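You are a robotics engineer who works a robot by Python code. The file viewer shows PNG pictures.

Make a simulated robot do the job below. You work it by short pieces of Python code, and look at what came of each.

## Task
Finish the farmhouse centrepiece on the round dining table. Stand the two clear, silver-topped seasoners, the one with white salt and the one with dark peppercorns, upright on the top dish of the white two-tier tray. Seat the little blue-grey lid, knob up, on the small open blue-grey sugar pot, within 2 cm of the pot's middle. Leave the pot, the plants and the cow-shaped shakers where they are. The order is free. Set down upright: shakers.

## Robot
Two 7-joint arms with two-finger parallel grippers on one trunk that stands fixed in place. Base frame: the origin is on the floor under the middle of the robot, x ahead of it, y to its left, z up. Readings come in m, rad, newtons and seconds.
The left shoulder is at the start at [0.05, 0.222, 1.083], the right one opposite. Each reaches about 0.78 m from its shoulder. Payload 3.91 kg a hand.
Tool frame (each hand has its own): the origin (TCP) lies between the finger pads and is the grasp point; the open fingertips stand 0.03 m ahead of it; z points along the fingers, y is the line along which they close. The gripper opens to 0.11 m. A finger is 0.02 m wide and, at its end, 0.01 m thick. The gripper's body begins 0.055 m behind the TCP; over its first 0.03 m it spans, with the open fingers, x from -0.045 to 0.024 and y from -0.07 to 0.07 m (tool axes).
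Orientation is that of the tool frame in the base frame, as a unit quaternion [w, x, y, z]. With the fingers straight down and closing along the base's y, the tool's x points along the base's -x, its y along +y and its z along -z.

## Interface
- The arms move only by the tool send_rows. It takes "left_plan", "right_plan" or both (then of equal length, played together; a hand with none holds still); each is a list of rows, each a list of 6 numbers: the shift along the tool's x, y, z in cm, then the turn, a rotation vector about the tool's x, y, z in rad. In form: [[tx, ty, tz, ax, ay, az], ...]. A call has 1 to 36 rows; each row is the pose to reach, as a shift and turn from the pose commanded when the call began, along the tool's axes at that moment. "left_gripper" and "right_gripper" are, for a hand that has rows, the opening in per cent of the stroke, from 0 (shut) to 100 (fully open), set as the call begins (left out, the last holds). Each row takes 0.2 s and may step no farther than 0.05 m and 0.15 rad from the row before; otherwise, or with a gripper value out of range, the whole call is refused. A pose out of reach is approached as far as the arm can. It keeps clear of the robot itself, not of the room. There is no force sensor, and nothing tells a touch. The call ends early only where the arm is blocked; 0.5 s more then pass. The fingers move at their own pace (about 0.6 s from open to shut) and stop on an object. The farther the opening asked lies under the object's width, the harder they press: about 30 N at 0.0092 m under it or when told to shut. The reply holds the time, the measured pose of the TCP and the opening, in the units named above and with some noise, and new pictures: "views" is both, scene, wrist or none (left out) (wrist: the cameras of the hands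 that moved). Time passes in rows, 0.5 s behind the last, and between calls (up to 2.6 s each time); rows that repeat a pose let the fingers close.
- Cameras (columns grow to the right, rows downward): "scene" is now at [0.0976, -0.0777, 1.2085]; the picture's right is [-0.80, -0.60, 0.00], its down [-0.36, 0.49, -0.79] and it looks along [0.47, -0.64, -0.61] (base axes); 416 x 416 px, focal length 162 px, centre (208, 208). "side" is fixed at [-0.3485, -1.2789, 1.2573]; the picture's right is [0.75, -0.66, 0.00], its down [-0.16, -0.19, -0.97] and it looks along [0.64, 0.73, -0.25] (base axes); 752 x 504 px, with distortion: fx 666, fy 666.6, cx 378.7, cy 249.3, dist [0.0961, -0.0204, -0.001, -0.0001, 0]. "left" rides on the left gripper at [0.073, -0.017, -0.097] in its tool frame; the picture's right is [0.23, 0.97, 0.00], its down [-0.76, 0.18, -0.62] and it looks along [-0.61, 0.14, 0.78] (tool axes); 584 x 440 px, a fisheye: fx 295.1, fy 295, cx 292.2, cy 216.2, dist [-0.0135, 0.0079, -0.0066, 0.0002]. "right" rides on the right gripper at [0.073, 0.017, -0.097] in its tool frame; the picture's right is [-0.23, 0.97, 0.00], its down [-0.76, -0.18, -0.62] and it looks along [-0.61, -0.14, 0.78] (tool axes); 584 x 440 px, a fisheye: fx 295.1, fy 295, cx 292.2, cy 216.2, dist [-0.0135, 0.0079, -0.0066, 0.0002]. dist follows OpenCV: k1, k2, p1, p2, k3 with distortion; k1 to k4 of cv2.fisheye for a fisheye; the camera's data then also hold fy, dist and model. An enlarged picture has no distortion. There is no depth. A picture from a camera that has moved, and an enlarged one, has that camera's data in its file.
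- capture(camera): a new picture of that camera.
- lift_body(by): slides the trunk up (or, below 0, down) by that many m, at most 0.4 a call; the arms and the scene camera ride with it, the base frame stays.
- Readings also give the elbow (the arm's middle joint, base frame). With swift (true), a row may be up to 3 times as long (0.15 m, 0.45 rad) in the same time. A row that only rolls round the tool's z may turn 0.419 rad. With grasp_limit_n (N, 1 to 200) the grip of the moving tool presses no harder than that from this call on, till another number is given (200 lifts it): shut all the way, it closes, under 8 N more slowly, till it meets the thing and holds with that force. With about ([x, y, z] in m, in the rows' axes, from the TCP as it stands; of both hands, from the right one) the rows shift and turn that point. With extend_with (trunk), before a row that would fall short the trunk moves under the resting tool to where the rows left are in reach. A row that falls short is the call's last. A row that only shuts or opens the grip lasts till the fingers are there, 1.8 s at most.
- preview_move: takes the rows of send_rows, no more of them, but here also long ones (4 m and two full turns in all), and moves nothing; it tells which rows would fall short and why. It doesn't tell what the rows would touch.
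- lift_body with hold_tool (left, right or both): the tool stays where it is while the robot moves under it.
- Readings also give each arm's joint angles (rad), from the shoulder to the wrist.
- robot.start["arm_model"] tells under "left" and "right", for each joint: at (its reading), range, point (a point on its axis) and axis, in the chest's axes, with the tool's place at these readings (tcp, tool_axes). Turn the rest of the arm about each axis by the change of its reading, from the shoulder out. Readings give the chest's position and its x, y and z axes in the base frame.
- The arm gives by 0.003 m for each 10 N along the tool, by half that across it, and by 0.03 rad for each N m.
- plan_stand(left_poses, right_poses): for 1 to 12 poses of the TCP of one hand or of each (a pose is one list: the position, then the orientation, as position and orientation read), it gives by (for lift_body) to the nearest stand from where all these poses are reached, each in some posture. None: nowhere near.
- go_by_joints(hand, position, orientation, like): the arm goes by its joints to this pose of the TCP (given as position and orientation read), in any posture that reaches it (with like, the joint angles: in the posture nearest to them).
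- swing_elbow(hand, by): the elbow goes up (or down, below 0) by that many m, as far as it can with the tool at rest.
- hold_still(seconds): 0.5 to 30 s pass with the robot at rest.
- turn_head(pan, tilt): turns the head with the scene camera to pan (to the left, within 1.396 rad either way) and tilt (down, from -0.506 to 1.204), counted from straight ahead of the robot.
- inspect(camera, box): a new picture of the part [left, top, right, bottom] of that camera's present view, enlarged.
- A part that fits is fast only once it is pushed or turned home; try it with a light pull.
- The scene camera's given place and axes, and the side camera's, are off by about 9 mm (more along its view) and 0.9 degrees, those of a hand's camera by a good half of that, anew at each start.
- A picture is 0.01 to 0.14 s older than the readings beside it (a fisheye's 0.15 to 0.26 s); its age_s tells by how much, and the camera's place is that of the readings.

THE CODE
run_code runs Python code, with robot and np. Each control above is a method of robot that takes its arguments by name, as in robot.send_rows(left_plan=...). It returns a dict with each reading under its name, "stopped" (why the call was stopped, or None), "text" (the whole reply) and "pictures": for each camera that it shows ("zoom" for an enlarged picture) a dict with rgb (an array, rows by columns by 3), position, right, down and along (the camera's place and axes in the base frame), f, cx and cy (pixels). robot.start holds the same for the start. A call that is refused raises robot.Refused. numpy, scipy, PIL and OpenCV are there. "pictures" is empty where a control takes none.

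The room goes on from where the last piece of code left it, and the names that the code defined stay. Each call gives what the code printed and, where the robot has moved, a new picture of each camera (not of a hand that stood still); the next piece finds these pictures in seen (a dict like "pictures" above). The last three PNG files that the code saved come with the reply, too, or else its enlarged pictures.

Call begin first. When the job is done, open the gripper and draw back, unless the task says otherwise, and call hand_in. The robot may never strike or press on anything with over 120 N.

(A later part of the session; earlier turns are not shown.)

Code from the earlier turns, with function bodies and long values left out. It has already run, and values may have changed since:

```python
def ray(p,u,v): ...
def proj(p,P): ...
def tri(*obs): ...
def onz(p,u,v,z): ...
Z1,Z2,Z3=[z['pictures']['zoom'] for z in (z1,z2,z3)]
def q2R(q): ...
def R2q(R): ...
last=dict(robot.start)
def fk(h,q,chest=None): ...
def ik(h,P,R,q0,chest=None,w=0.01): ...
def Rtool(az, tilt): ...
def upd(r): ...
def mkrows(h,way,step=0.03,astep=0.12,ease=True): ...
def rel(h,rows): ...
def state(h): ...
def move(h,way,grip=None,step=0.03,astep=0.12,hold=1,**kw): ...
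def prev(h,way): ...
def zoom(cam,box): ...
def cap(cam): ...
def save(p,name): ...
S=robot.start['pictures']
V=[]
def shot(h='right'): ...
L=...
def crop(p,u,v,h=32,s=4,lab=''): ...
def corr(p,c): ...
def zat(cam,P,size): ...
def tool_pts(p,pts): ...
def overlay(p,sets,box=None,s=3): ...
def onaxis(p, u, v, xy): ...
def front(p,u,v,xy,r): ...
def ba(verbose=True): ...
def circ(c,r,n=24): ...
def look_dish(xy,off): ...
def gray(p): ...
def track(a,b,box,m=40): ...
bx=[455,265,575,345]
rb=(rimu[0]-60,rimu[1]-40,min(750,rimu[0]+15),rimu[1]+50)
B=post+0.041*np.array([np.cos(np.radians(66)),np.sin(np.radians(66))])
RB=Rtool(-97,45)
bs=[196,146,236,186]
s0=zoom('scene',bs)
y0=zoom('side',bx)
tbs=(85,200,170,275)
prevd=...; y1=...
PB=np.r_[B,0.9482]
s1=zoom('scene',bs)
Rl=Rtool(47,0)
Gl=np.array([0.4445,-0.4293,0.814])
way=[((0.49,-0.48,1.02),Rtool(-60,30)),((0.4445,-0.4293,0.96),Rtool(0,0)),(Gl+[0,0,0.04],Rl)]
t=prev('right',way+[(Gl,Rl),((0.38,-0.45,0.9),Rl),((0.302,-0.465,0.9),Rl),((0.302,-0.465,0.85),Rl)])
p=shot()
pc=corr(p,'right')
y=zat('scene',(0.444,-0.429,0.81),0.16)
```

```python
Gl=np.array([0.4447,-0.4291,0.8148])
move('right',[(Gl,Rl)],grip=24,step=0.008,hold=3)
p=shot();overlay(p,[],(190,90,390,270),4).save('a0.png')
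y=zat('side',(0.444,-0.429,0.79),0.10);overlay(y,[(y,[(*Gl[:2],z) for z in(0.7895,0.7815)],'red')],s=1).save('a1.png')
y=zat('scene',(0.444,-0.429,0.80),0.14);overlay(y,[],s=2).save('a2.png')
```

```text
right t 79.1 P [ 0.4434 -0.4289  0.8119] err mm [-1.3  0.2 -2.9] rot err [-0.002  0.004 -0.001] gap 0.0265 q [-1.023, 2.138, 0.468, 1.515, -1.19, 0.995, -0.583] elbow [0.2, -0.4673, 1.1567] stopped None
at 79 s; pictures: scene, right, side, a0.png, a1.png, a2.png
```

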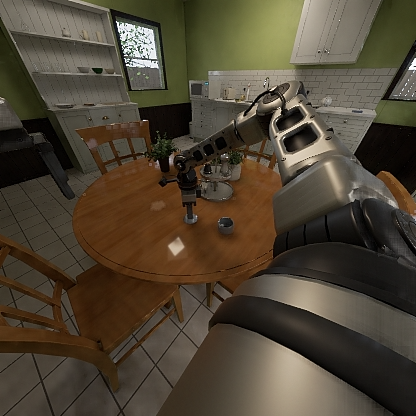

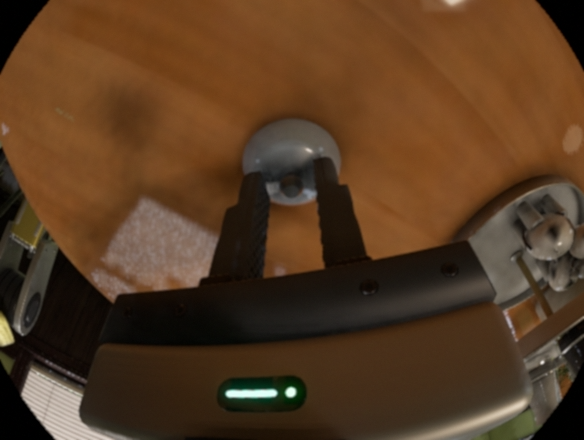

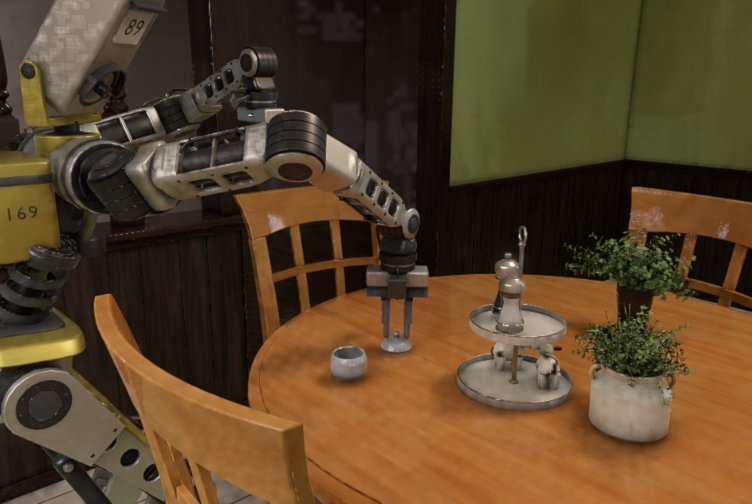

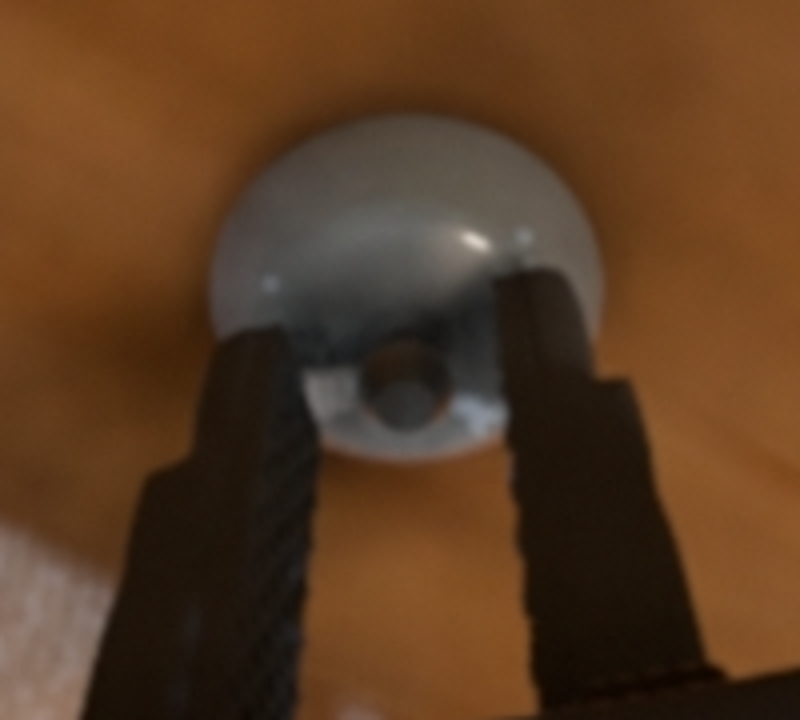

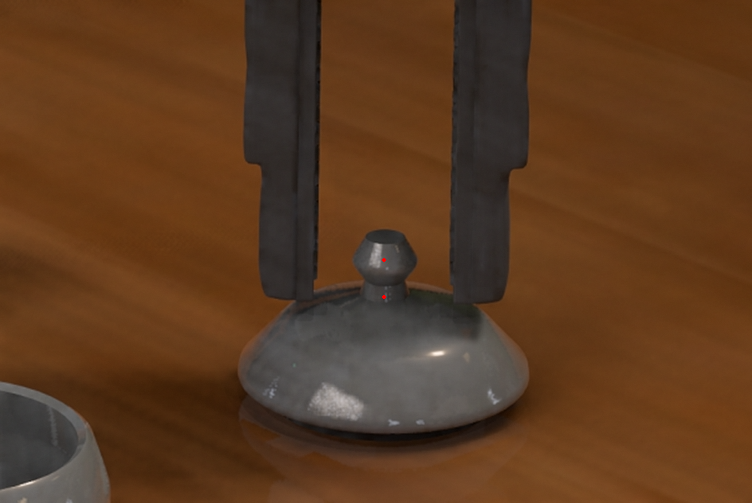

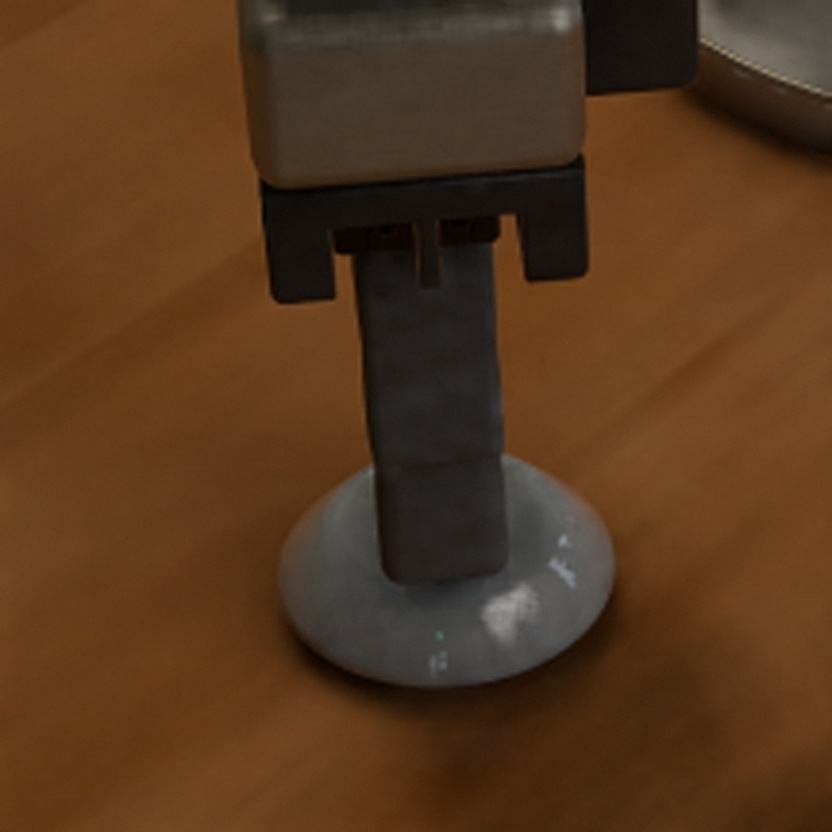

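```python
Gl=Gl+[0.0003,0.0003,-0.0008]
move('right',[(Gl,Rl)],hold=1)
move('right',[(Gl,Rl)],grip=0,hold=6,grasp_limit_n=12)
zl_grasp=last['right_position'][2]
y=zat('side',(0.444,-0.429,0.79),0.10);save(y,'a0.png')
move('right',[(Gl+[0,0,0.025],Rl)],step=0.008,hold=2)
shot()
y=zat('side',(0.444,-0.429,0.805),0.10);overlay(y,[(y,circ((*Gl[:2],0.7655+0.025),0.029,32),'lime')],s=1).save('a1.png')
y=zat('scene',(0.444,-0.429,0.81),0.14);overlay(y,[(y,circ((*Gl[:2],0.7655+0.025),0.029,32),'lime')],s=2).save('a2.png')
```

```text
right t 79.8 P [ 0.4436 -0.4287  0.8116] err mm [-1.4  0.1 -2.4] rot err [ 0.001  0.003 -0.004] gap 0.0265 q [-1.007, 2.157, 0.433, 1.515, -1.162, 0.977, -0.592] elbow [0.2044, -0.4627, 1.158] stopped None
right t 82.2 P [ 0.4439 -0.4286  0.8117] err mm [-1.1  0.2 -2.3] rot err [ 0.001  0.003 -0.004] gap 0.0108 q [-1.007, 2.157, 0.433, 1.515, -1.162, 0.977, -0.592] elbow [0.2044, -0.4627, 1.158] stopped None
right t 83.9 P [ 0.4438 -0.4283  0.8375] err mm [-1.2  0.5 -1.5] rot err [ 0.001  0.003 -0.004] gap 0.0108 q [-0.93, 2.145, 0.422, 1.538, -1.159, 1.033, -0.59] elbow [0.1946, -0.4685, 1.1688] stopped None
at 84 s; pictures: scene, right, side, a0.png, a1.png, a2.png
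```

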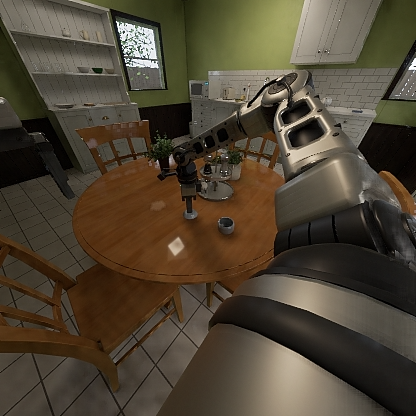

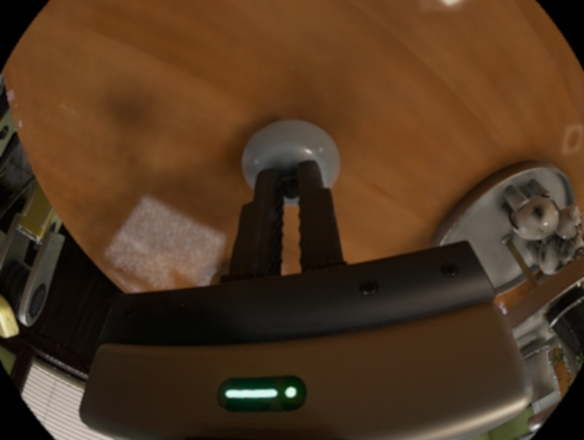

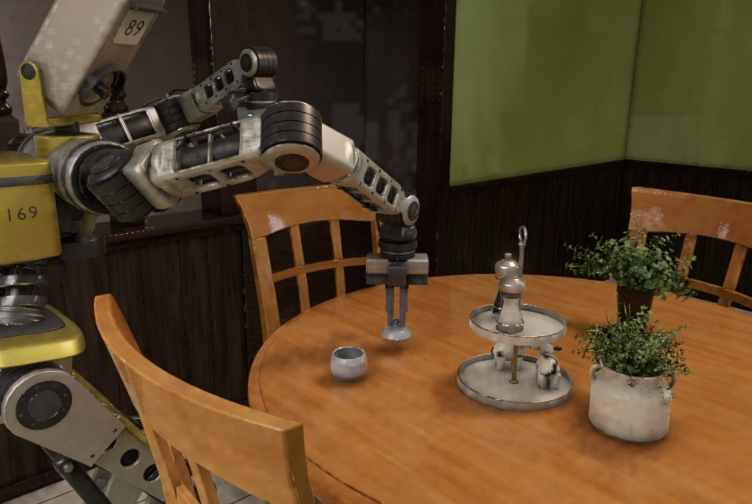

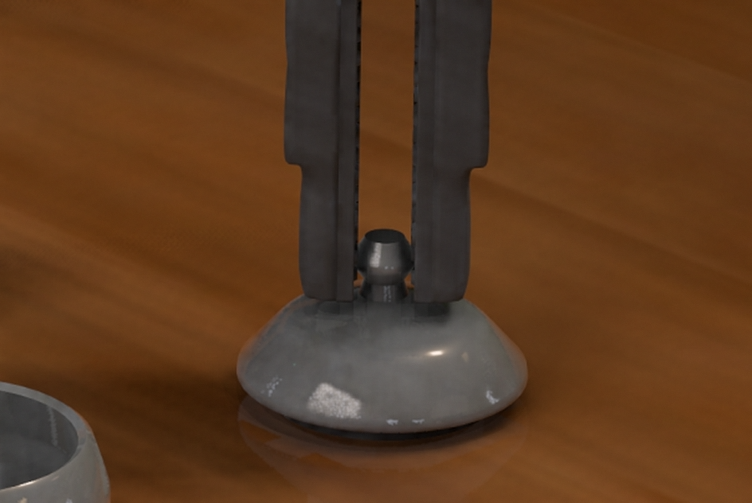

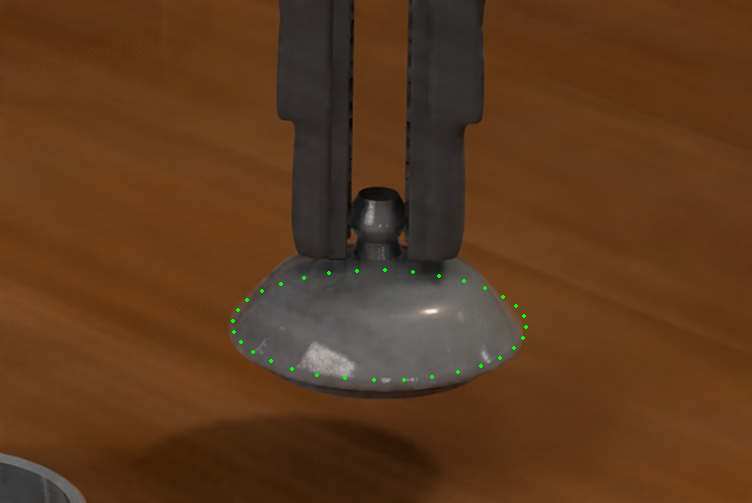

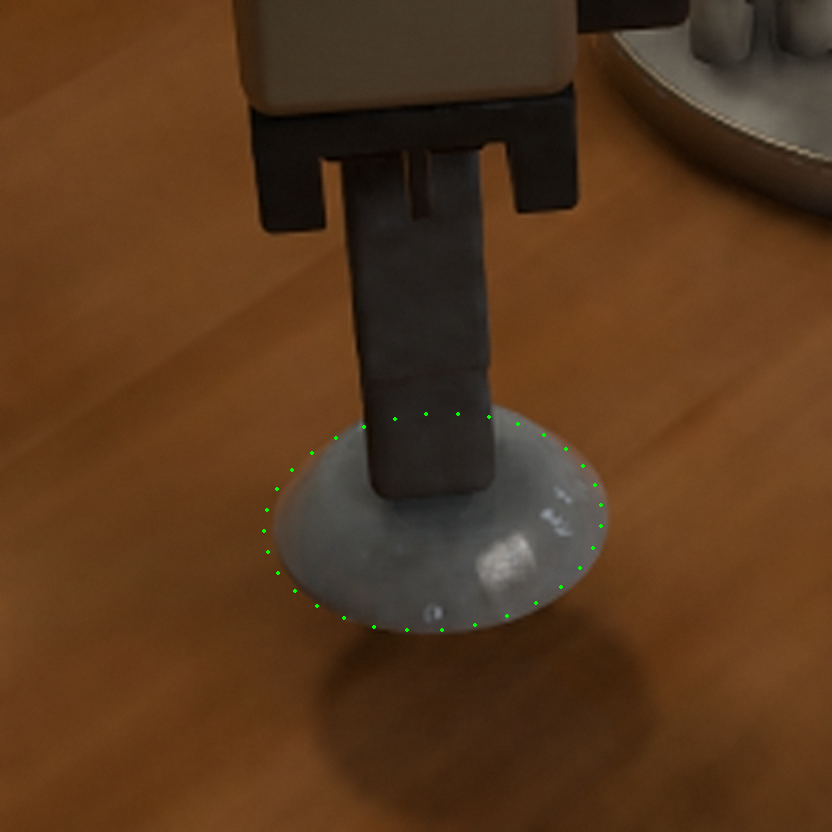

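```python
pot=L['pot'].copy()
bp=[315,325,385,385];bq=[212,208,240,236]
P0=corr(zoom('side',bp),'side');Q0=corr(zoom('scene',bq),'scene')
Gt=np.array([pot[0]+0.001,pot[1]+0.0005,0.870])
move('right',[((Gl[0],Gl[1],0.885),Rl),((*Gt[:2],0.885),Rl),(Gt,Rl)],step=0.015,hold=3)
def lookpot():
    p=shot();pc=corr(p,'right');m=last['right_position'];zr=m[2]-(zl_grasp-0.7655)
    overlay(p,[(pc,circ(pot,0.0272,32),'red'),(pc,circ((*pot[:2],zr),0.029,32),'lime')],(200,70,380,230),4).save('a0.png')
    y=corr(zoom('side',bp),'side');overlay(y,[(y,circ(pot,0.0272,32),'red'),(y,circ((*pot[:2],zr),0.029,32),'lime')],s=1).save('a1.png')
    s=corr(zoom('scene',bq),'scene');overlay(s,[(s,circ(pot,0.0272,32),'red'),(s,circ((*pot[:2],zr),0.029,32),'lime')],s=2).save('a2.png')
    return y,s
y,s=lookpot()
```

```text
right t 89.0 P [ 0.3037 -0.4635  0.8692] err mm [ 0.6  1.  -0.8] rot err [ 0.001  0.003 -0.004] gap 0.0108 q [0.223, 1.936, -0.59, 1.995, -1.363, 1.122, -0.59] elbow [0.0463, -0.5048, 1.1803] stopped None
at 89 s; pictures: scene, right, side, a0.png, a1.png, a2.png
```

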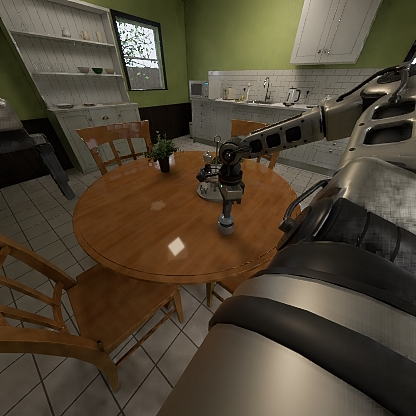

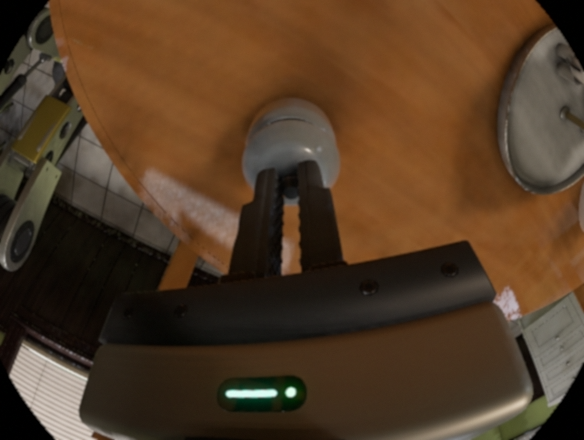

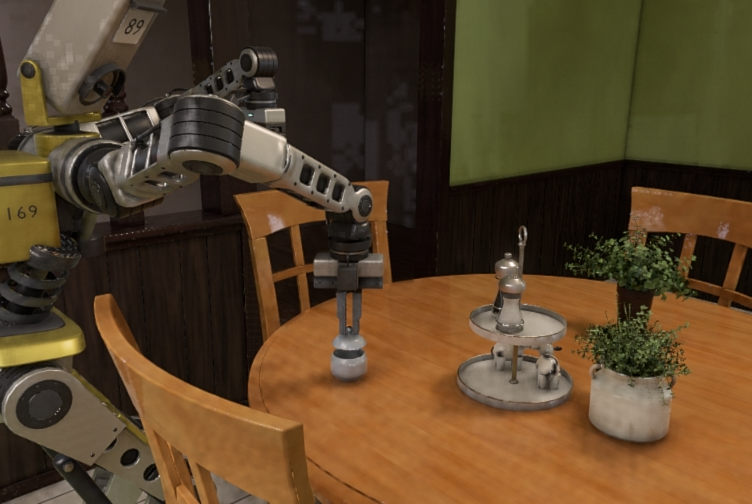

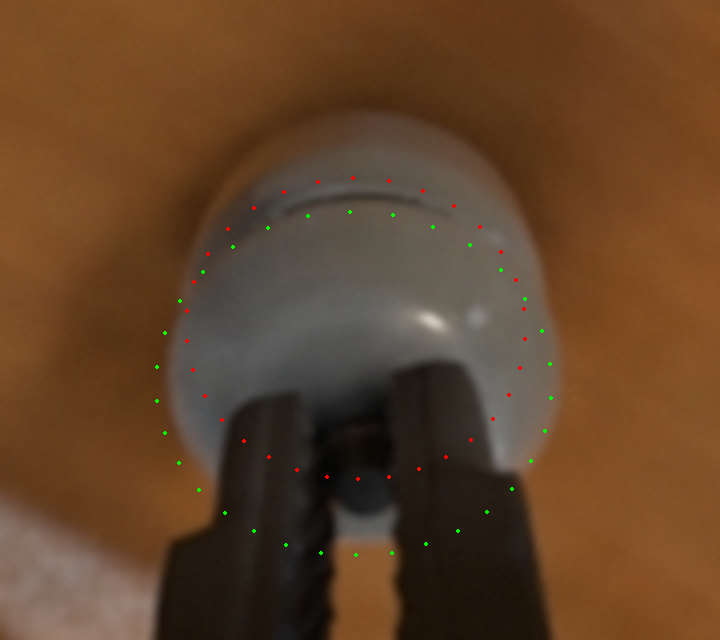

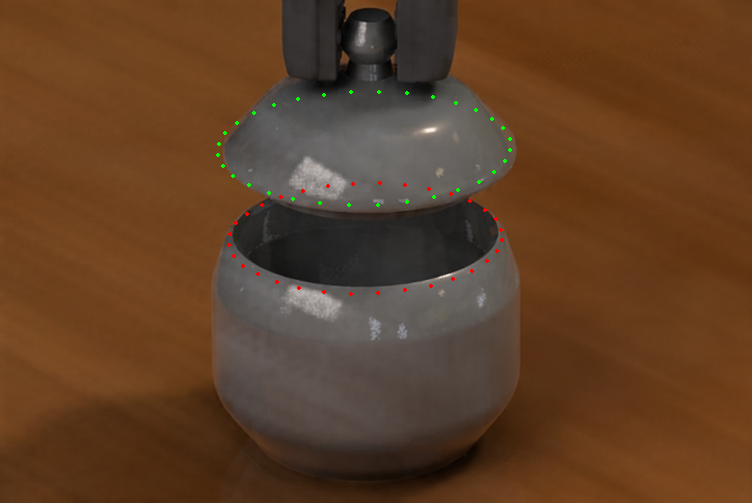

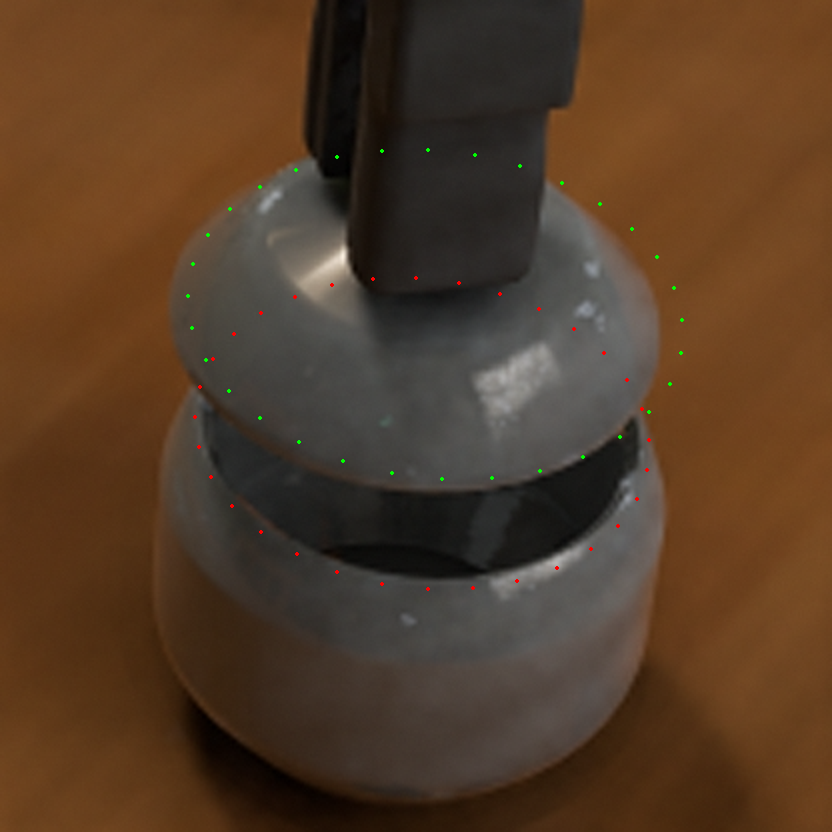

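```python
Gt=Gt+[-0.002,-0.0007,0];Gt[2]=0.8595
move('right',[(Gt,Rl)],step=0.004,hold=3)
y,s=lookpot()
```

```text
right t 90.7 P [ 0.3008 -0.4641  0.8592] err mm [-0.3  1.1 -0.3] rot err [ 0.001  0.003 -0.004] gap 0.0108 q [0.215, 1.925, -0.607, 1.997, -1.384, 1.098, -0.583] elbow [0.0457, -0.504, 1.1757] stopped None
at 91 s; pictures: scene, right, side, a0.png, a1.png, a2.png
```

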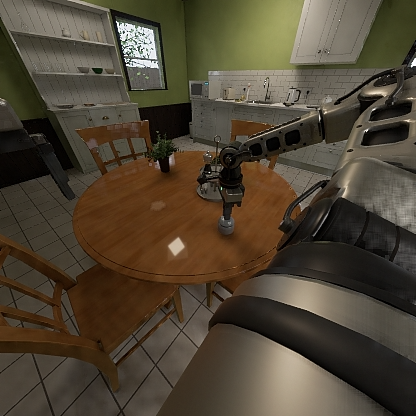

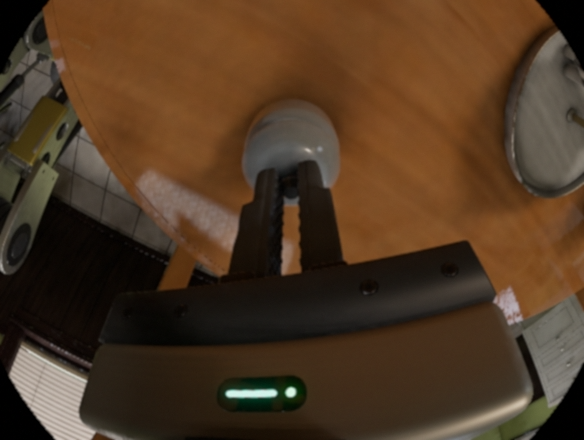

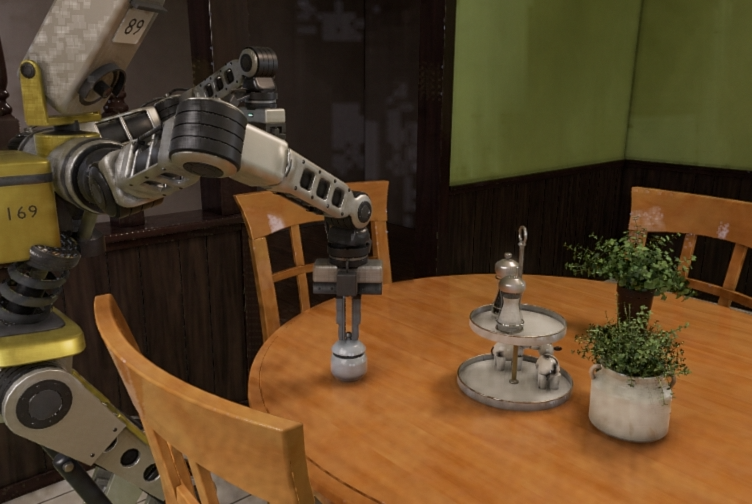

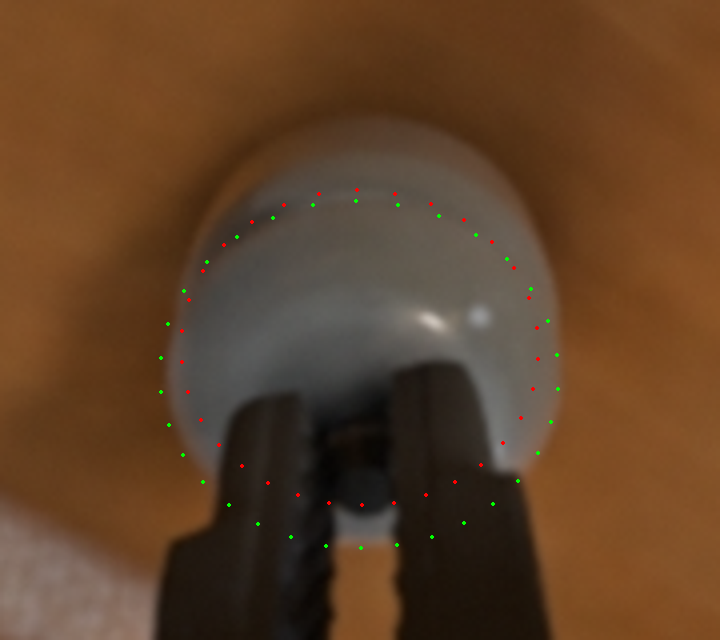

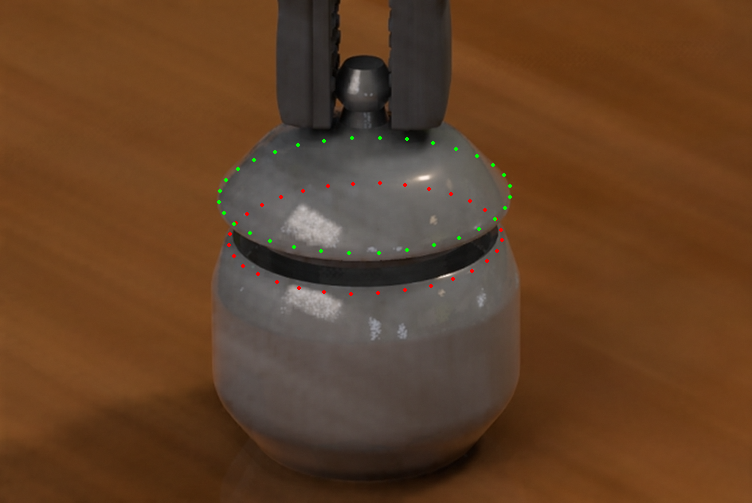

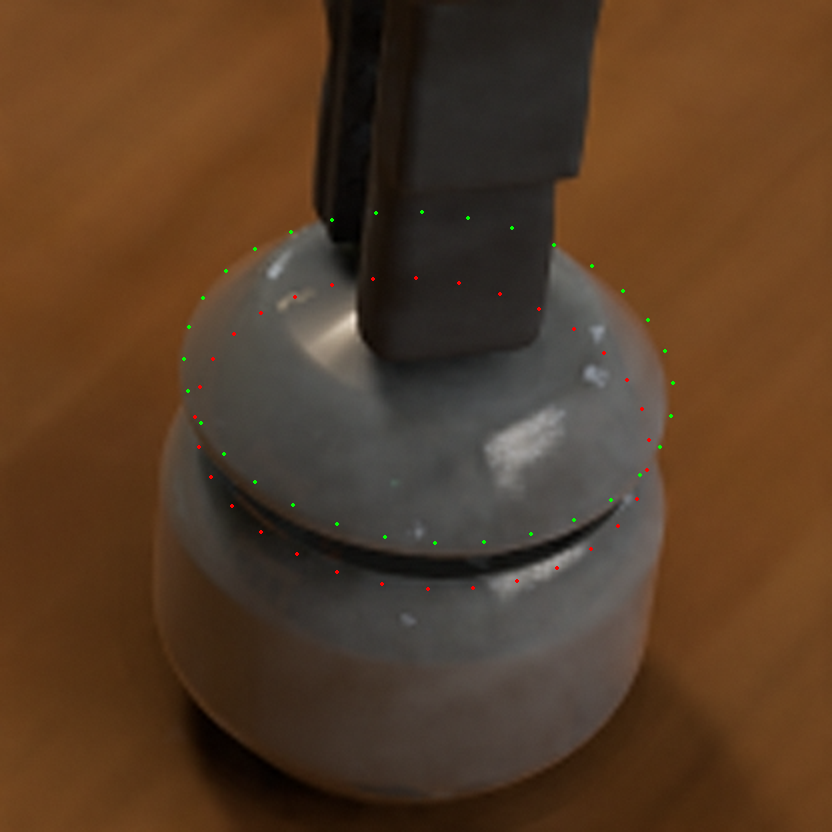

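```python
Y0=y;pk=0;zprev=0.8595
for z in(0.8565,0.8545,0.853,0.8515,0.850,0.8485):
    Gt[2]=z;move('right',[(Gt.copy(),Rl)],hold=2);y=zoom('side',bp)
    k=track(Y0,y,(335,50,392,115),70);f=track(Y0,y,(400,90,460,135),70);pp=track(Y0,y,(200,330,530,485),15)
    print(z,'knob',k,'finger',f,'pot',pp,'expected',round((0.8595-z)*4700,1))
    if (k[1]-pk)<0.3*(zprev-z)*4700 or abs(pp[0])+abs(pp[1])>3:break
    pk=k[1];zprev=z
y,s=lookpot();save(y,'a1.png');overlay(s,[],s=2).save('a2.png')
```

```text
right t 91.4 P [ 0.2999 -0.466   0.8559] err mm [-1.2 -0.8 -0.6] rot err [ 0.001  0.003 -0.004] gap 0.0108 q [0.209, 1.92, -0.609, 1.995, -1.391, 1.093, -0.579] elbow [0.0481, -0.5058, 1.1763] stopped None
0.8565 knob (-0.1, 15.2, 0.98) finger (-0.0, 15.3, 0.98) pot (0.0, 0.1, 0.99) expected 14.1
right t 92.1 P [ 0.3006 -0.4638  0.8542] err mm [-0.5  1.4 -0.3] rot err [ 0.001  0.003 -0.004] gap 0.0108 q [0.206, 1.915, -0.611, 1.993, -1.396, 1.089, -0.578] elbow [0.048, -0.503, 1.1736] stopped None
0.8545 knob (-0.1, 25.6, 0.98) finger (0.0, 25.4, 0.98) pot (-0.0, 0.0, 1.0) expected 23.5
right t 92.8 P [ 0.3008 -0.4657  0.853 ] err mm [-0.3 -0.5  0. ] rot err [ 0.001  0.003 -0.004] gap 0.0108 q [0.204, 1.913, -0.613, 1.993, -1.4, 1.087, -0.578] elbow [0.0497, -0.505, 1.1726] stopped None
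0.853 knob (0.0, 31.3, 0.98) finger (0.0, 31.3, 0.98) pot (-0.0, 0.0, 1.0) expected 30.6
right t 93.5 P [ 0.3014 -0.4647  0.8516] err mm [0.3 0.5 0.1] rot err [-0.001  0.002 -0.004] gap 0.0108 q [0.202, 1.911, -0.613, 1.993, -1.403, 1.086, -0.576] elbow [0.0483, -0.508, 1.1754] stopped None
0.8515 knob (0.2, 34.0, 0.98) finger (0.1, 34.1, 0.98) pot (0.2, 0.1, 1.0) expected 37.6
right t 94.2 P [ 0.3015 -0.4647  0.8516] err mm [0.4 0.5 1.6] rot err [-0.001  0.002 -0.004] gap 0.0108 q [0.202, 1.911, -0.613, 1.993, -1.403, 1.086, -0.576] elbow [0.0474, -0.5058, 1.1712] stopped None
0.85 knob (0.4, 34.1, 0.97) finger (0.2, 34.2, 0.98) pot (0.3, 0.1, 1.0) expected 44.7
at 94 s; pictures: scene, right, side, a0.png, a1.png, a2.png
```

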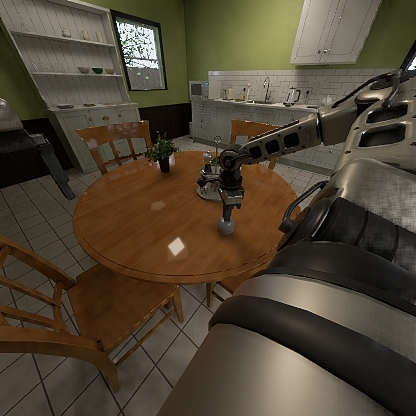

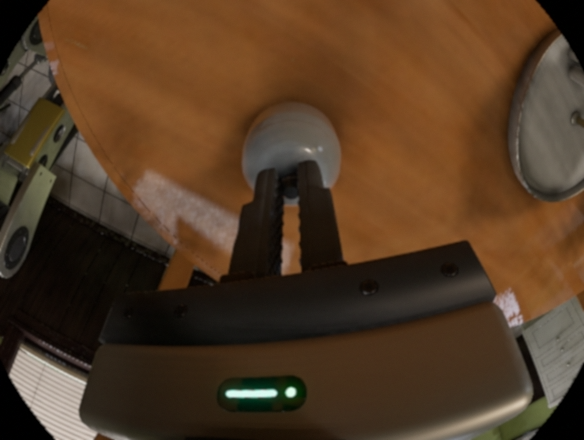

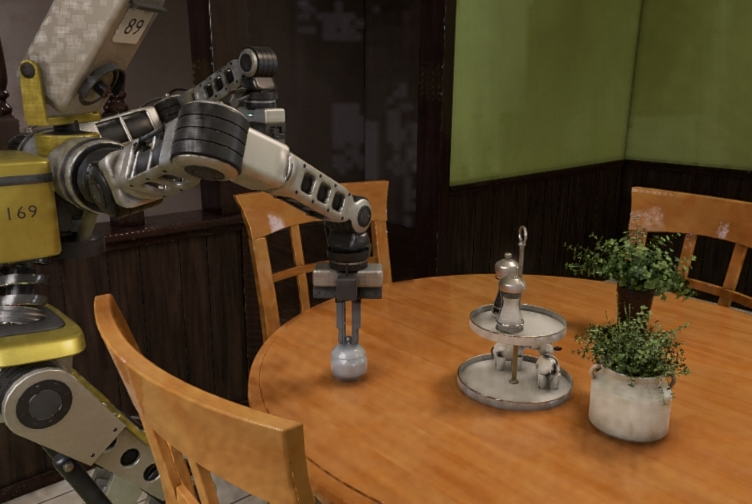

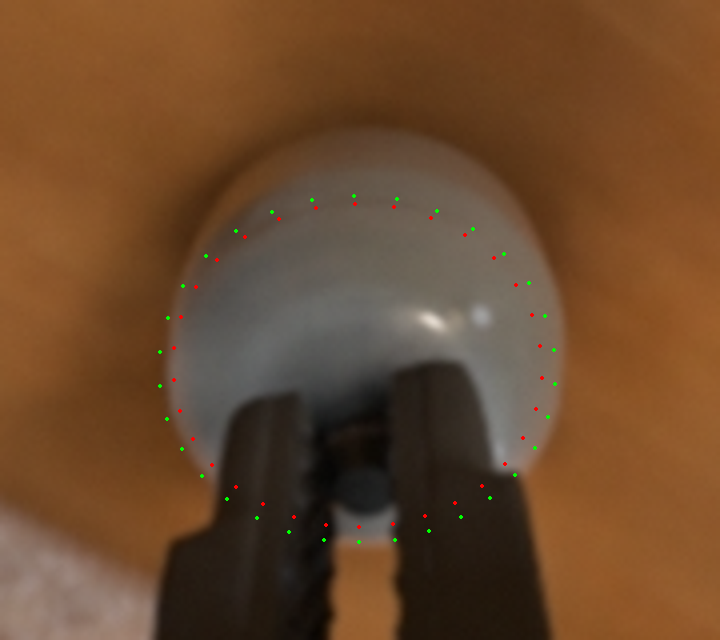

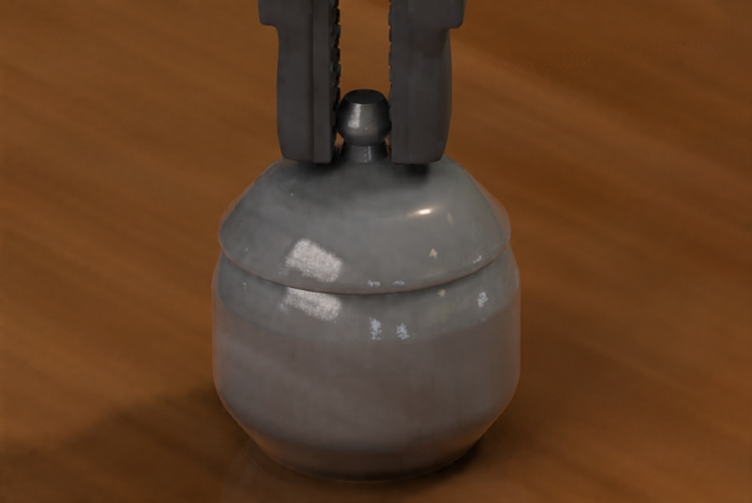

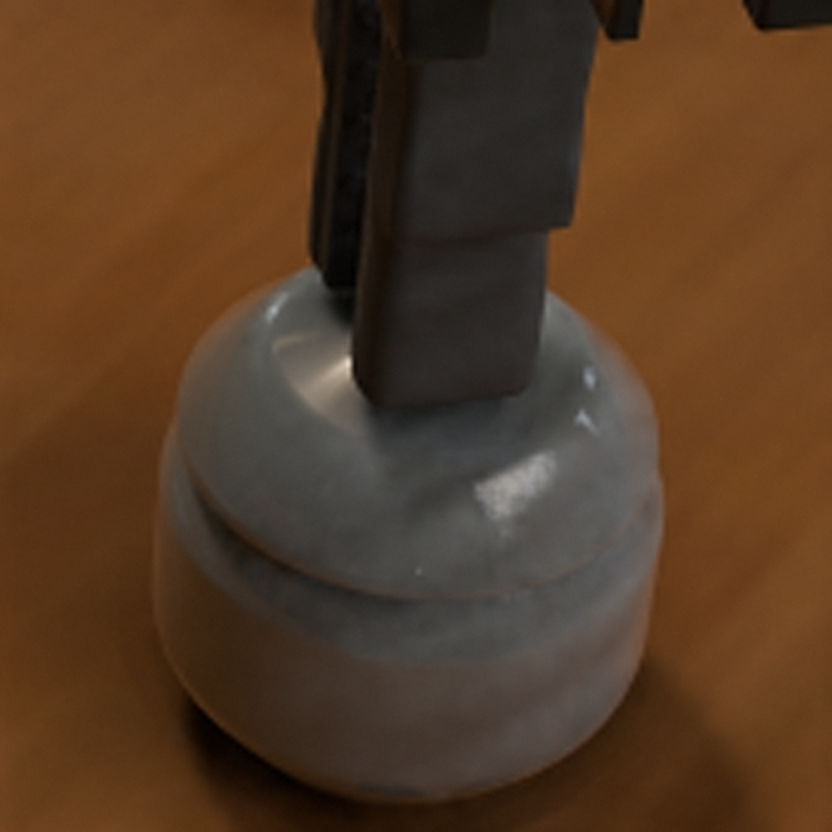

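```python
Gt[2]=0.8517
move('right',[(Gt.copy(),Rl)],hold=0)
move('right',[(Gt.copy(),Rl)],grip=28,hold=5)
assert last['right_finger_gap']>0.025
move('right',[(Gt+[0,0,0.05],Rl)],step=0.01,hold=2)
y,s=lookpot();print('knob',track(Y0,y,(335,50,392,115),70),'pot',track(Y0,y,(200,330,530,485),15))
save(y,'a1.png');overlay(s,[],s=2).save('a2.png');overlay(V[-1],[],(200,50,380,210),4).save('a0.png')
```

```text
right t 94.6 P [ 0.3015 -0.4647  0.8516] err mm [ 0.4  0.5 -0.1] rot err [-0.001  0.002 -0.004] gap 0.0108 q [0.202, 1.911, -0.613, 1.993, -1.403, 1.086, -0.576] elbow [0.0474, -0.5058, 1.1712] stopped None
right t 96.2 P [ 0.3011 -0.4646  0.8519] err mm [0.  0.6 0.2] rot err [ 0.001  0.003 -0.004] gap 0.0307 q [0.202, 1.909, -0.613, 1.993, -1.405, 1.086, -0.574] elbow [0.0474, -0.5058, 1.1712] stopped None
right t 98.7 P [ 0.3005 -0.4639  0.9006] err mm [-0.6  1.3 -1.1] rot err [ 0.001  0.003 -0.004] gap 0.0307 q [0.278, 2.0, -0.572, 2.007, -1.286, 1.173, -0.62] elbow [0.034, -0.4974, 1.1969] stopped None
knob (-2.3, 33.3, 0.58) pot (0.2, -0.1, 1.0)
at 99 s; pictures: scene, right, side, a1.png, a2.png, a0.png
```

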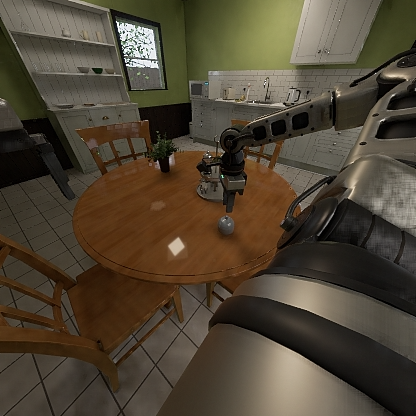

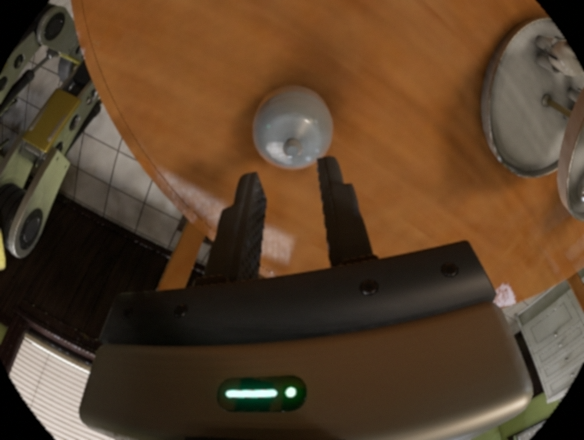

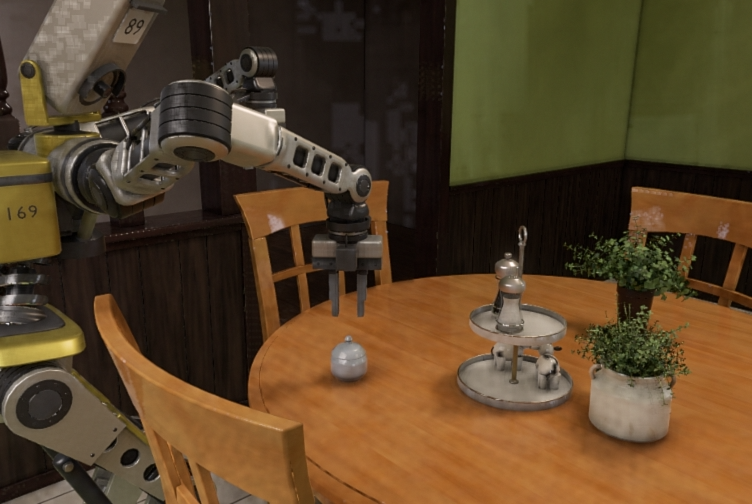

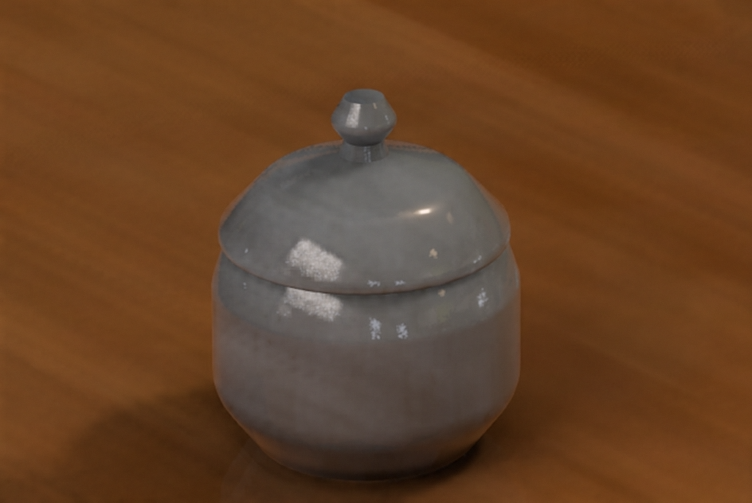

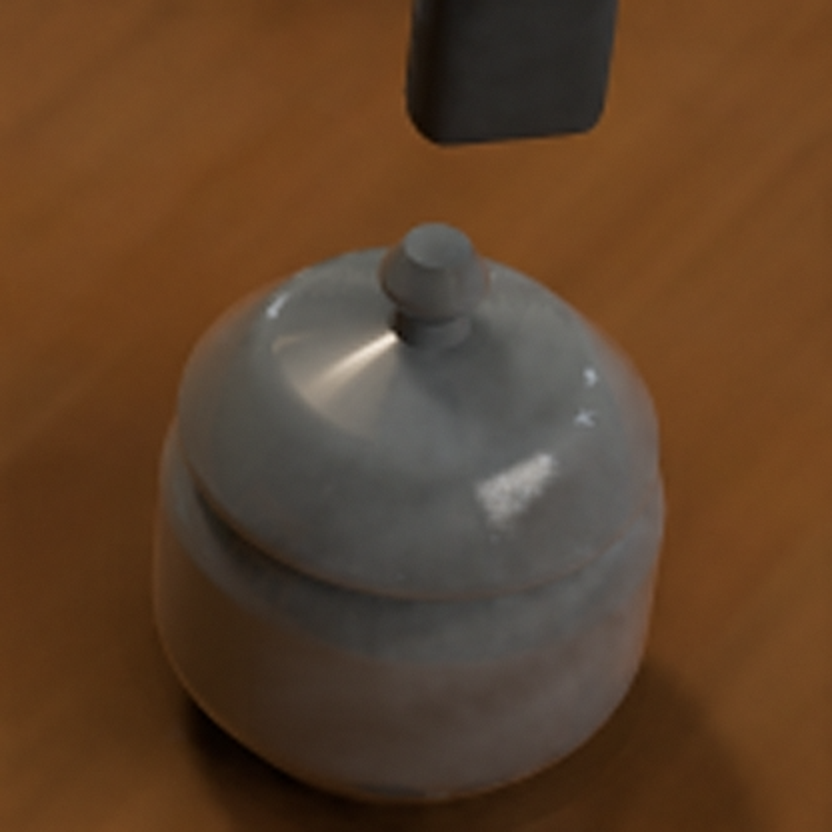

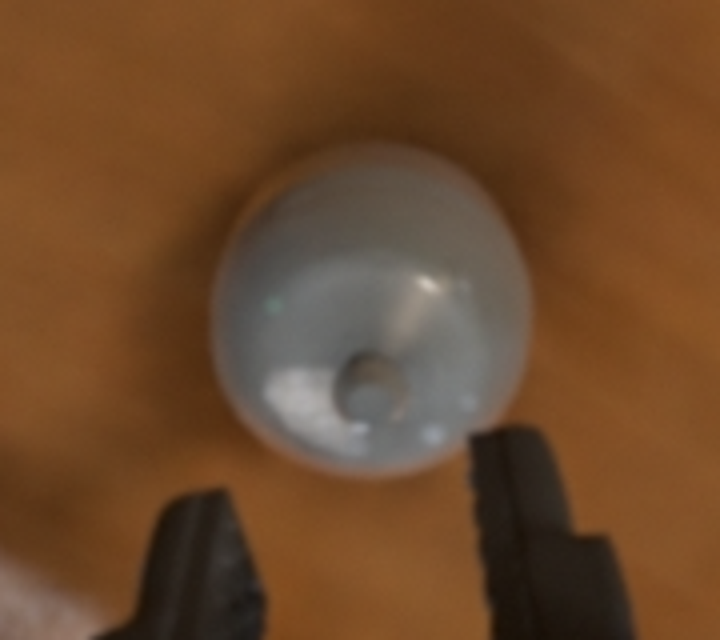

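```python
way=[((0.305,-0.46,1.0),Rl),((0.33,-0.425,1.14),Rl)]
print(prev('right',way))
move('right',way,grip=100,hold=1,grasp_limit_n=200)
upd(robot.hold_still(seconds=3))
y=corr(zoom('side',bp),'side');s=corr(zoom('scene',bq),'scene')
K=tri((y,364,119),(s,434/2,276/2));print('knob',K,'pot',pot.round(4),'offset mm',(np.linalg.norm(K[0][:2]-pot[:2])*1000).round(1))
E2=zoom('side',[430,210,620,420])
for nm,b in dict(lowdish=(215,400,330,480),cow1=(400,345,465,430),cow2=(295,325,345,390),ring=(355,35,390,95),plantpot=(525,365,720,480),plant2=(590,175,690,240)).items():print(nm,track(Z2,E2,b,20))
F=cap('side');print('pot vs start',track(S['side'],F,(328,362,370,384),10),'chair',track(S['side'],F,(90,290,200,400),10))
save(E2,'a0.png');overlay(zoom('scene',[150,125,260,245]),[],s=2).save('a1.png');overlay(zoom('scene',bs),[],s=2).save('a2.png')
```

```text
every row is in reach
right t 101.8 P [ 0.3311 -0.4242  1.139 ] err mm [ 1.1  0.8 -1. ] rot err [-0.001  0.002 -0.004] gap 0.11 q [0.113, 2.286, 0.087, 1.663, -0.836, 1.689, -0.688] elbow [0.0484, -0.445, 1.2798] stopped None
knob (array([ 0.3024, -0.4644,  0.8285]), [0.0002, 0.0002]) pot [ 0.3021 -0.465   0.8037] offset mm 0.7
lowdish (-0.1, -0.0, 0.97)
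cow1 (-0.0, 0.0, 0.99)
cow2 (-0.0, 0.0, 0.99)
ring (-0.0, 0.0, 0.99)
plantpot (0.0, -0.0, 0.99)
plant2 (-0.0, 0.0, 0.99)
pot vs start (-0.1, 0.1, 0.99) chair (-0.0, 0.0, 1.0)
at 105 s; pictures: scene, right, side, a0.png, a1.png, a2.png
```

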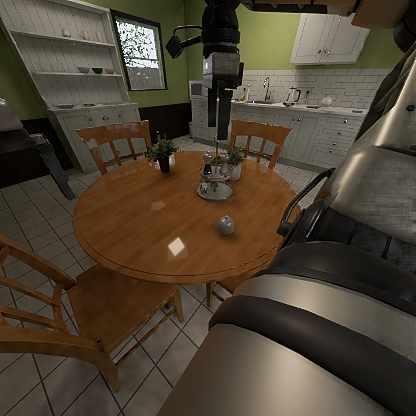

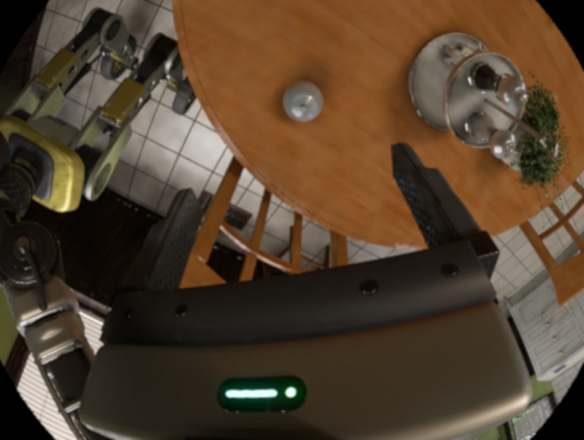

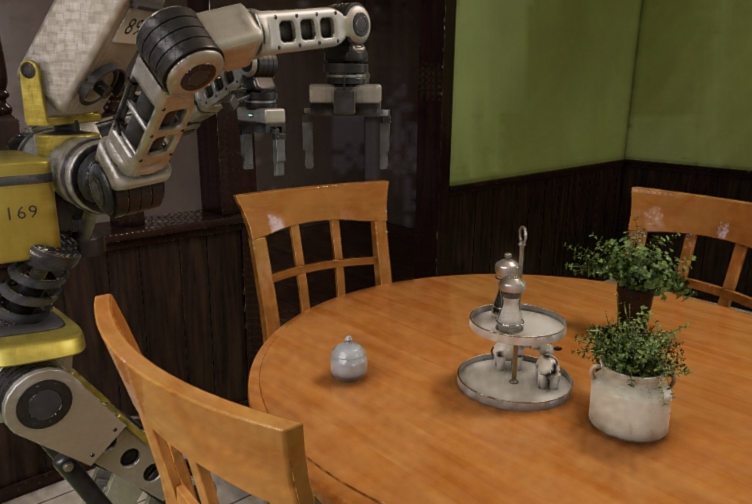

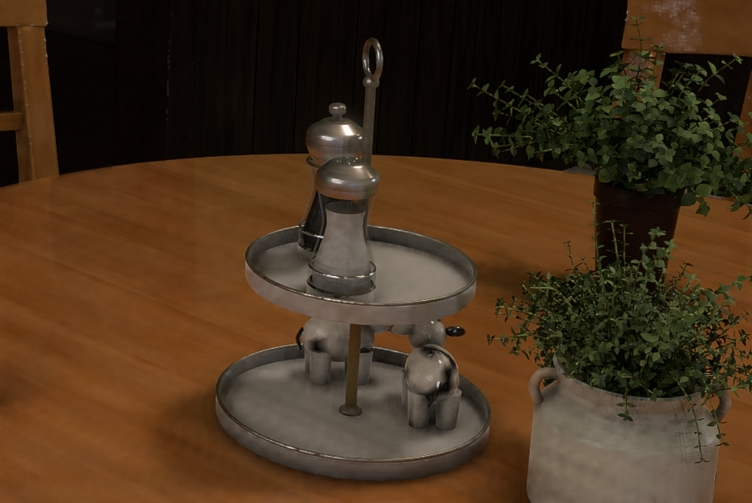

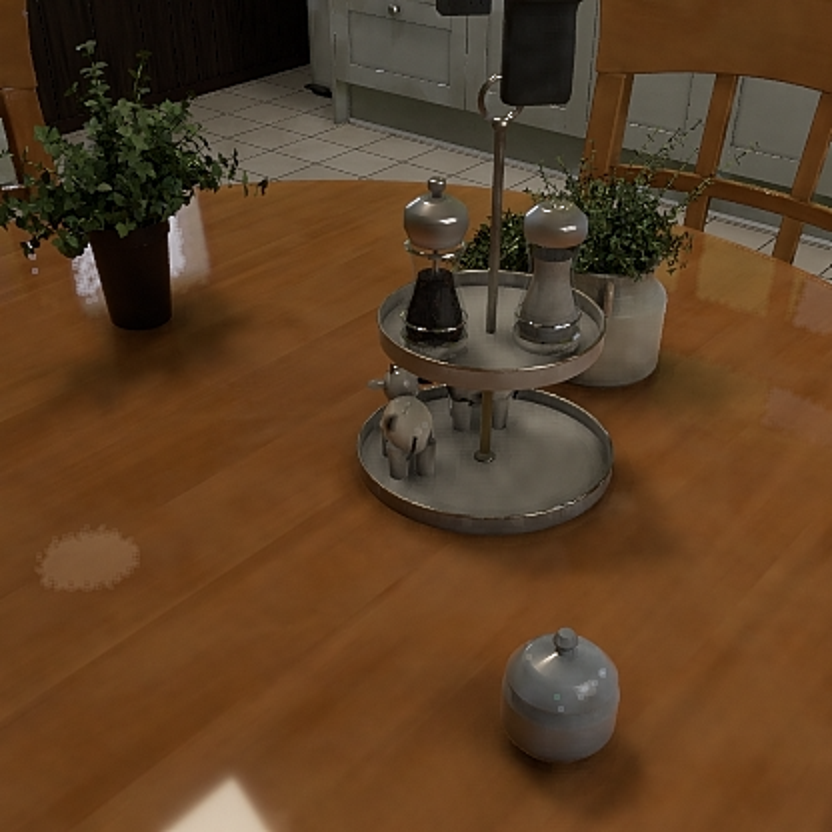

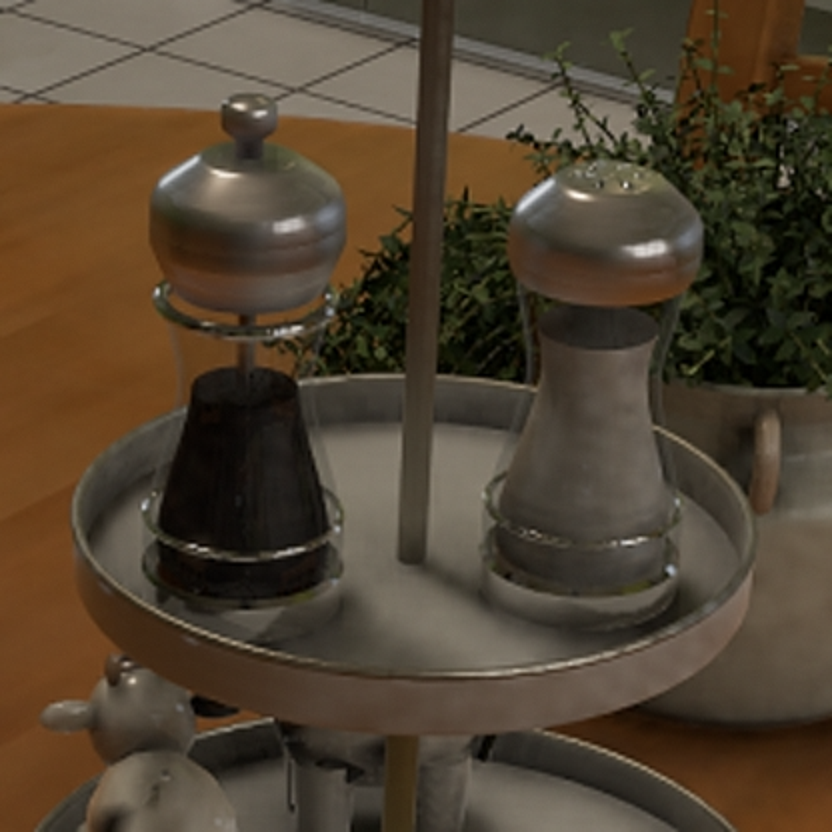

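Request:
hand_in()

```text
Handed in.
```

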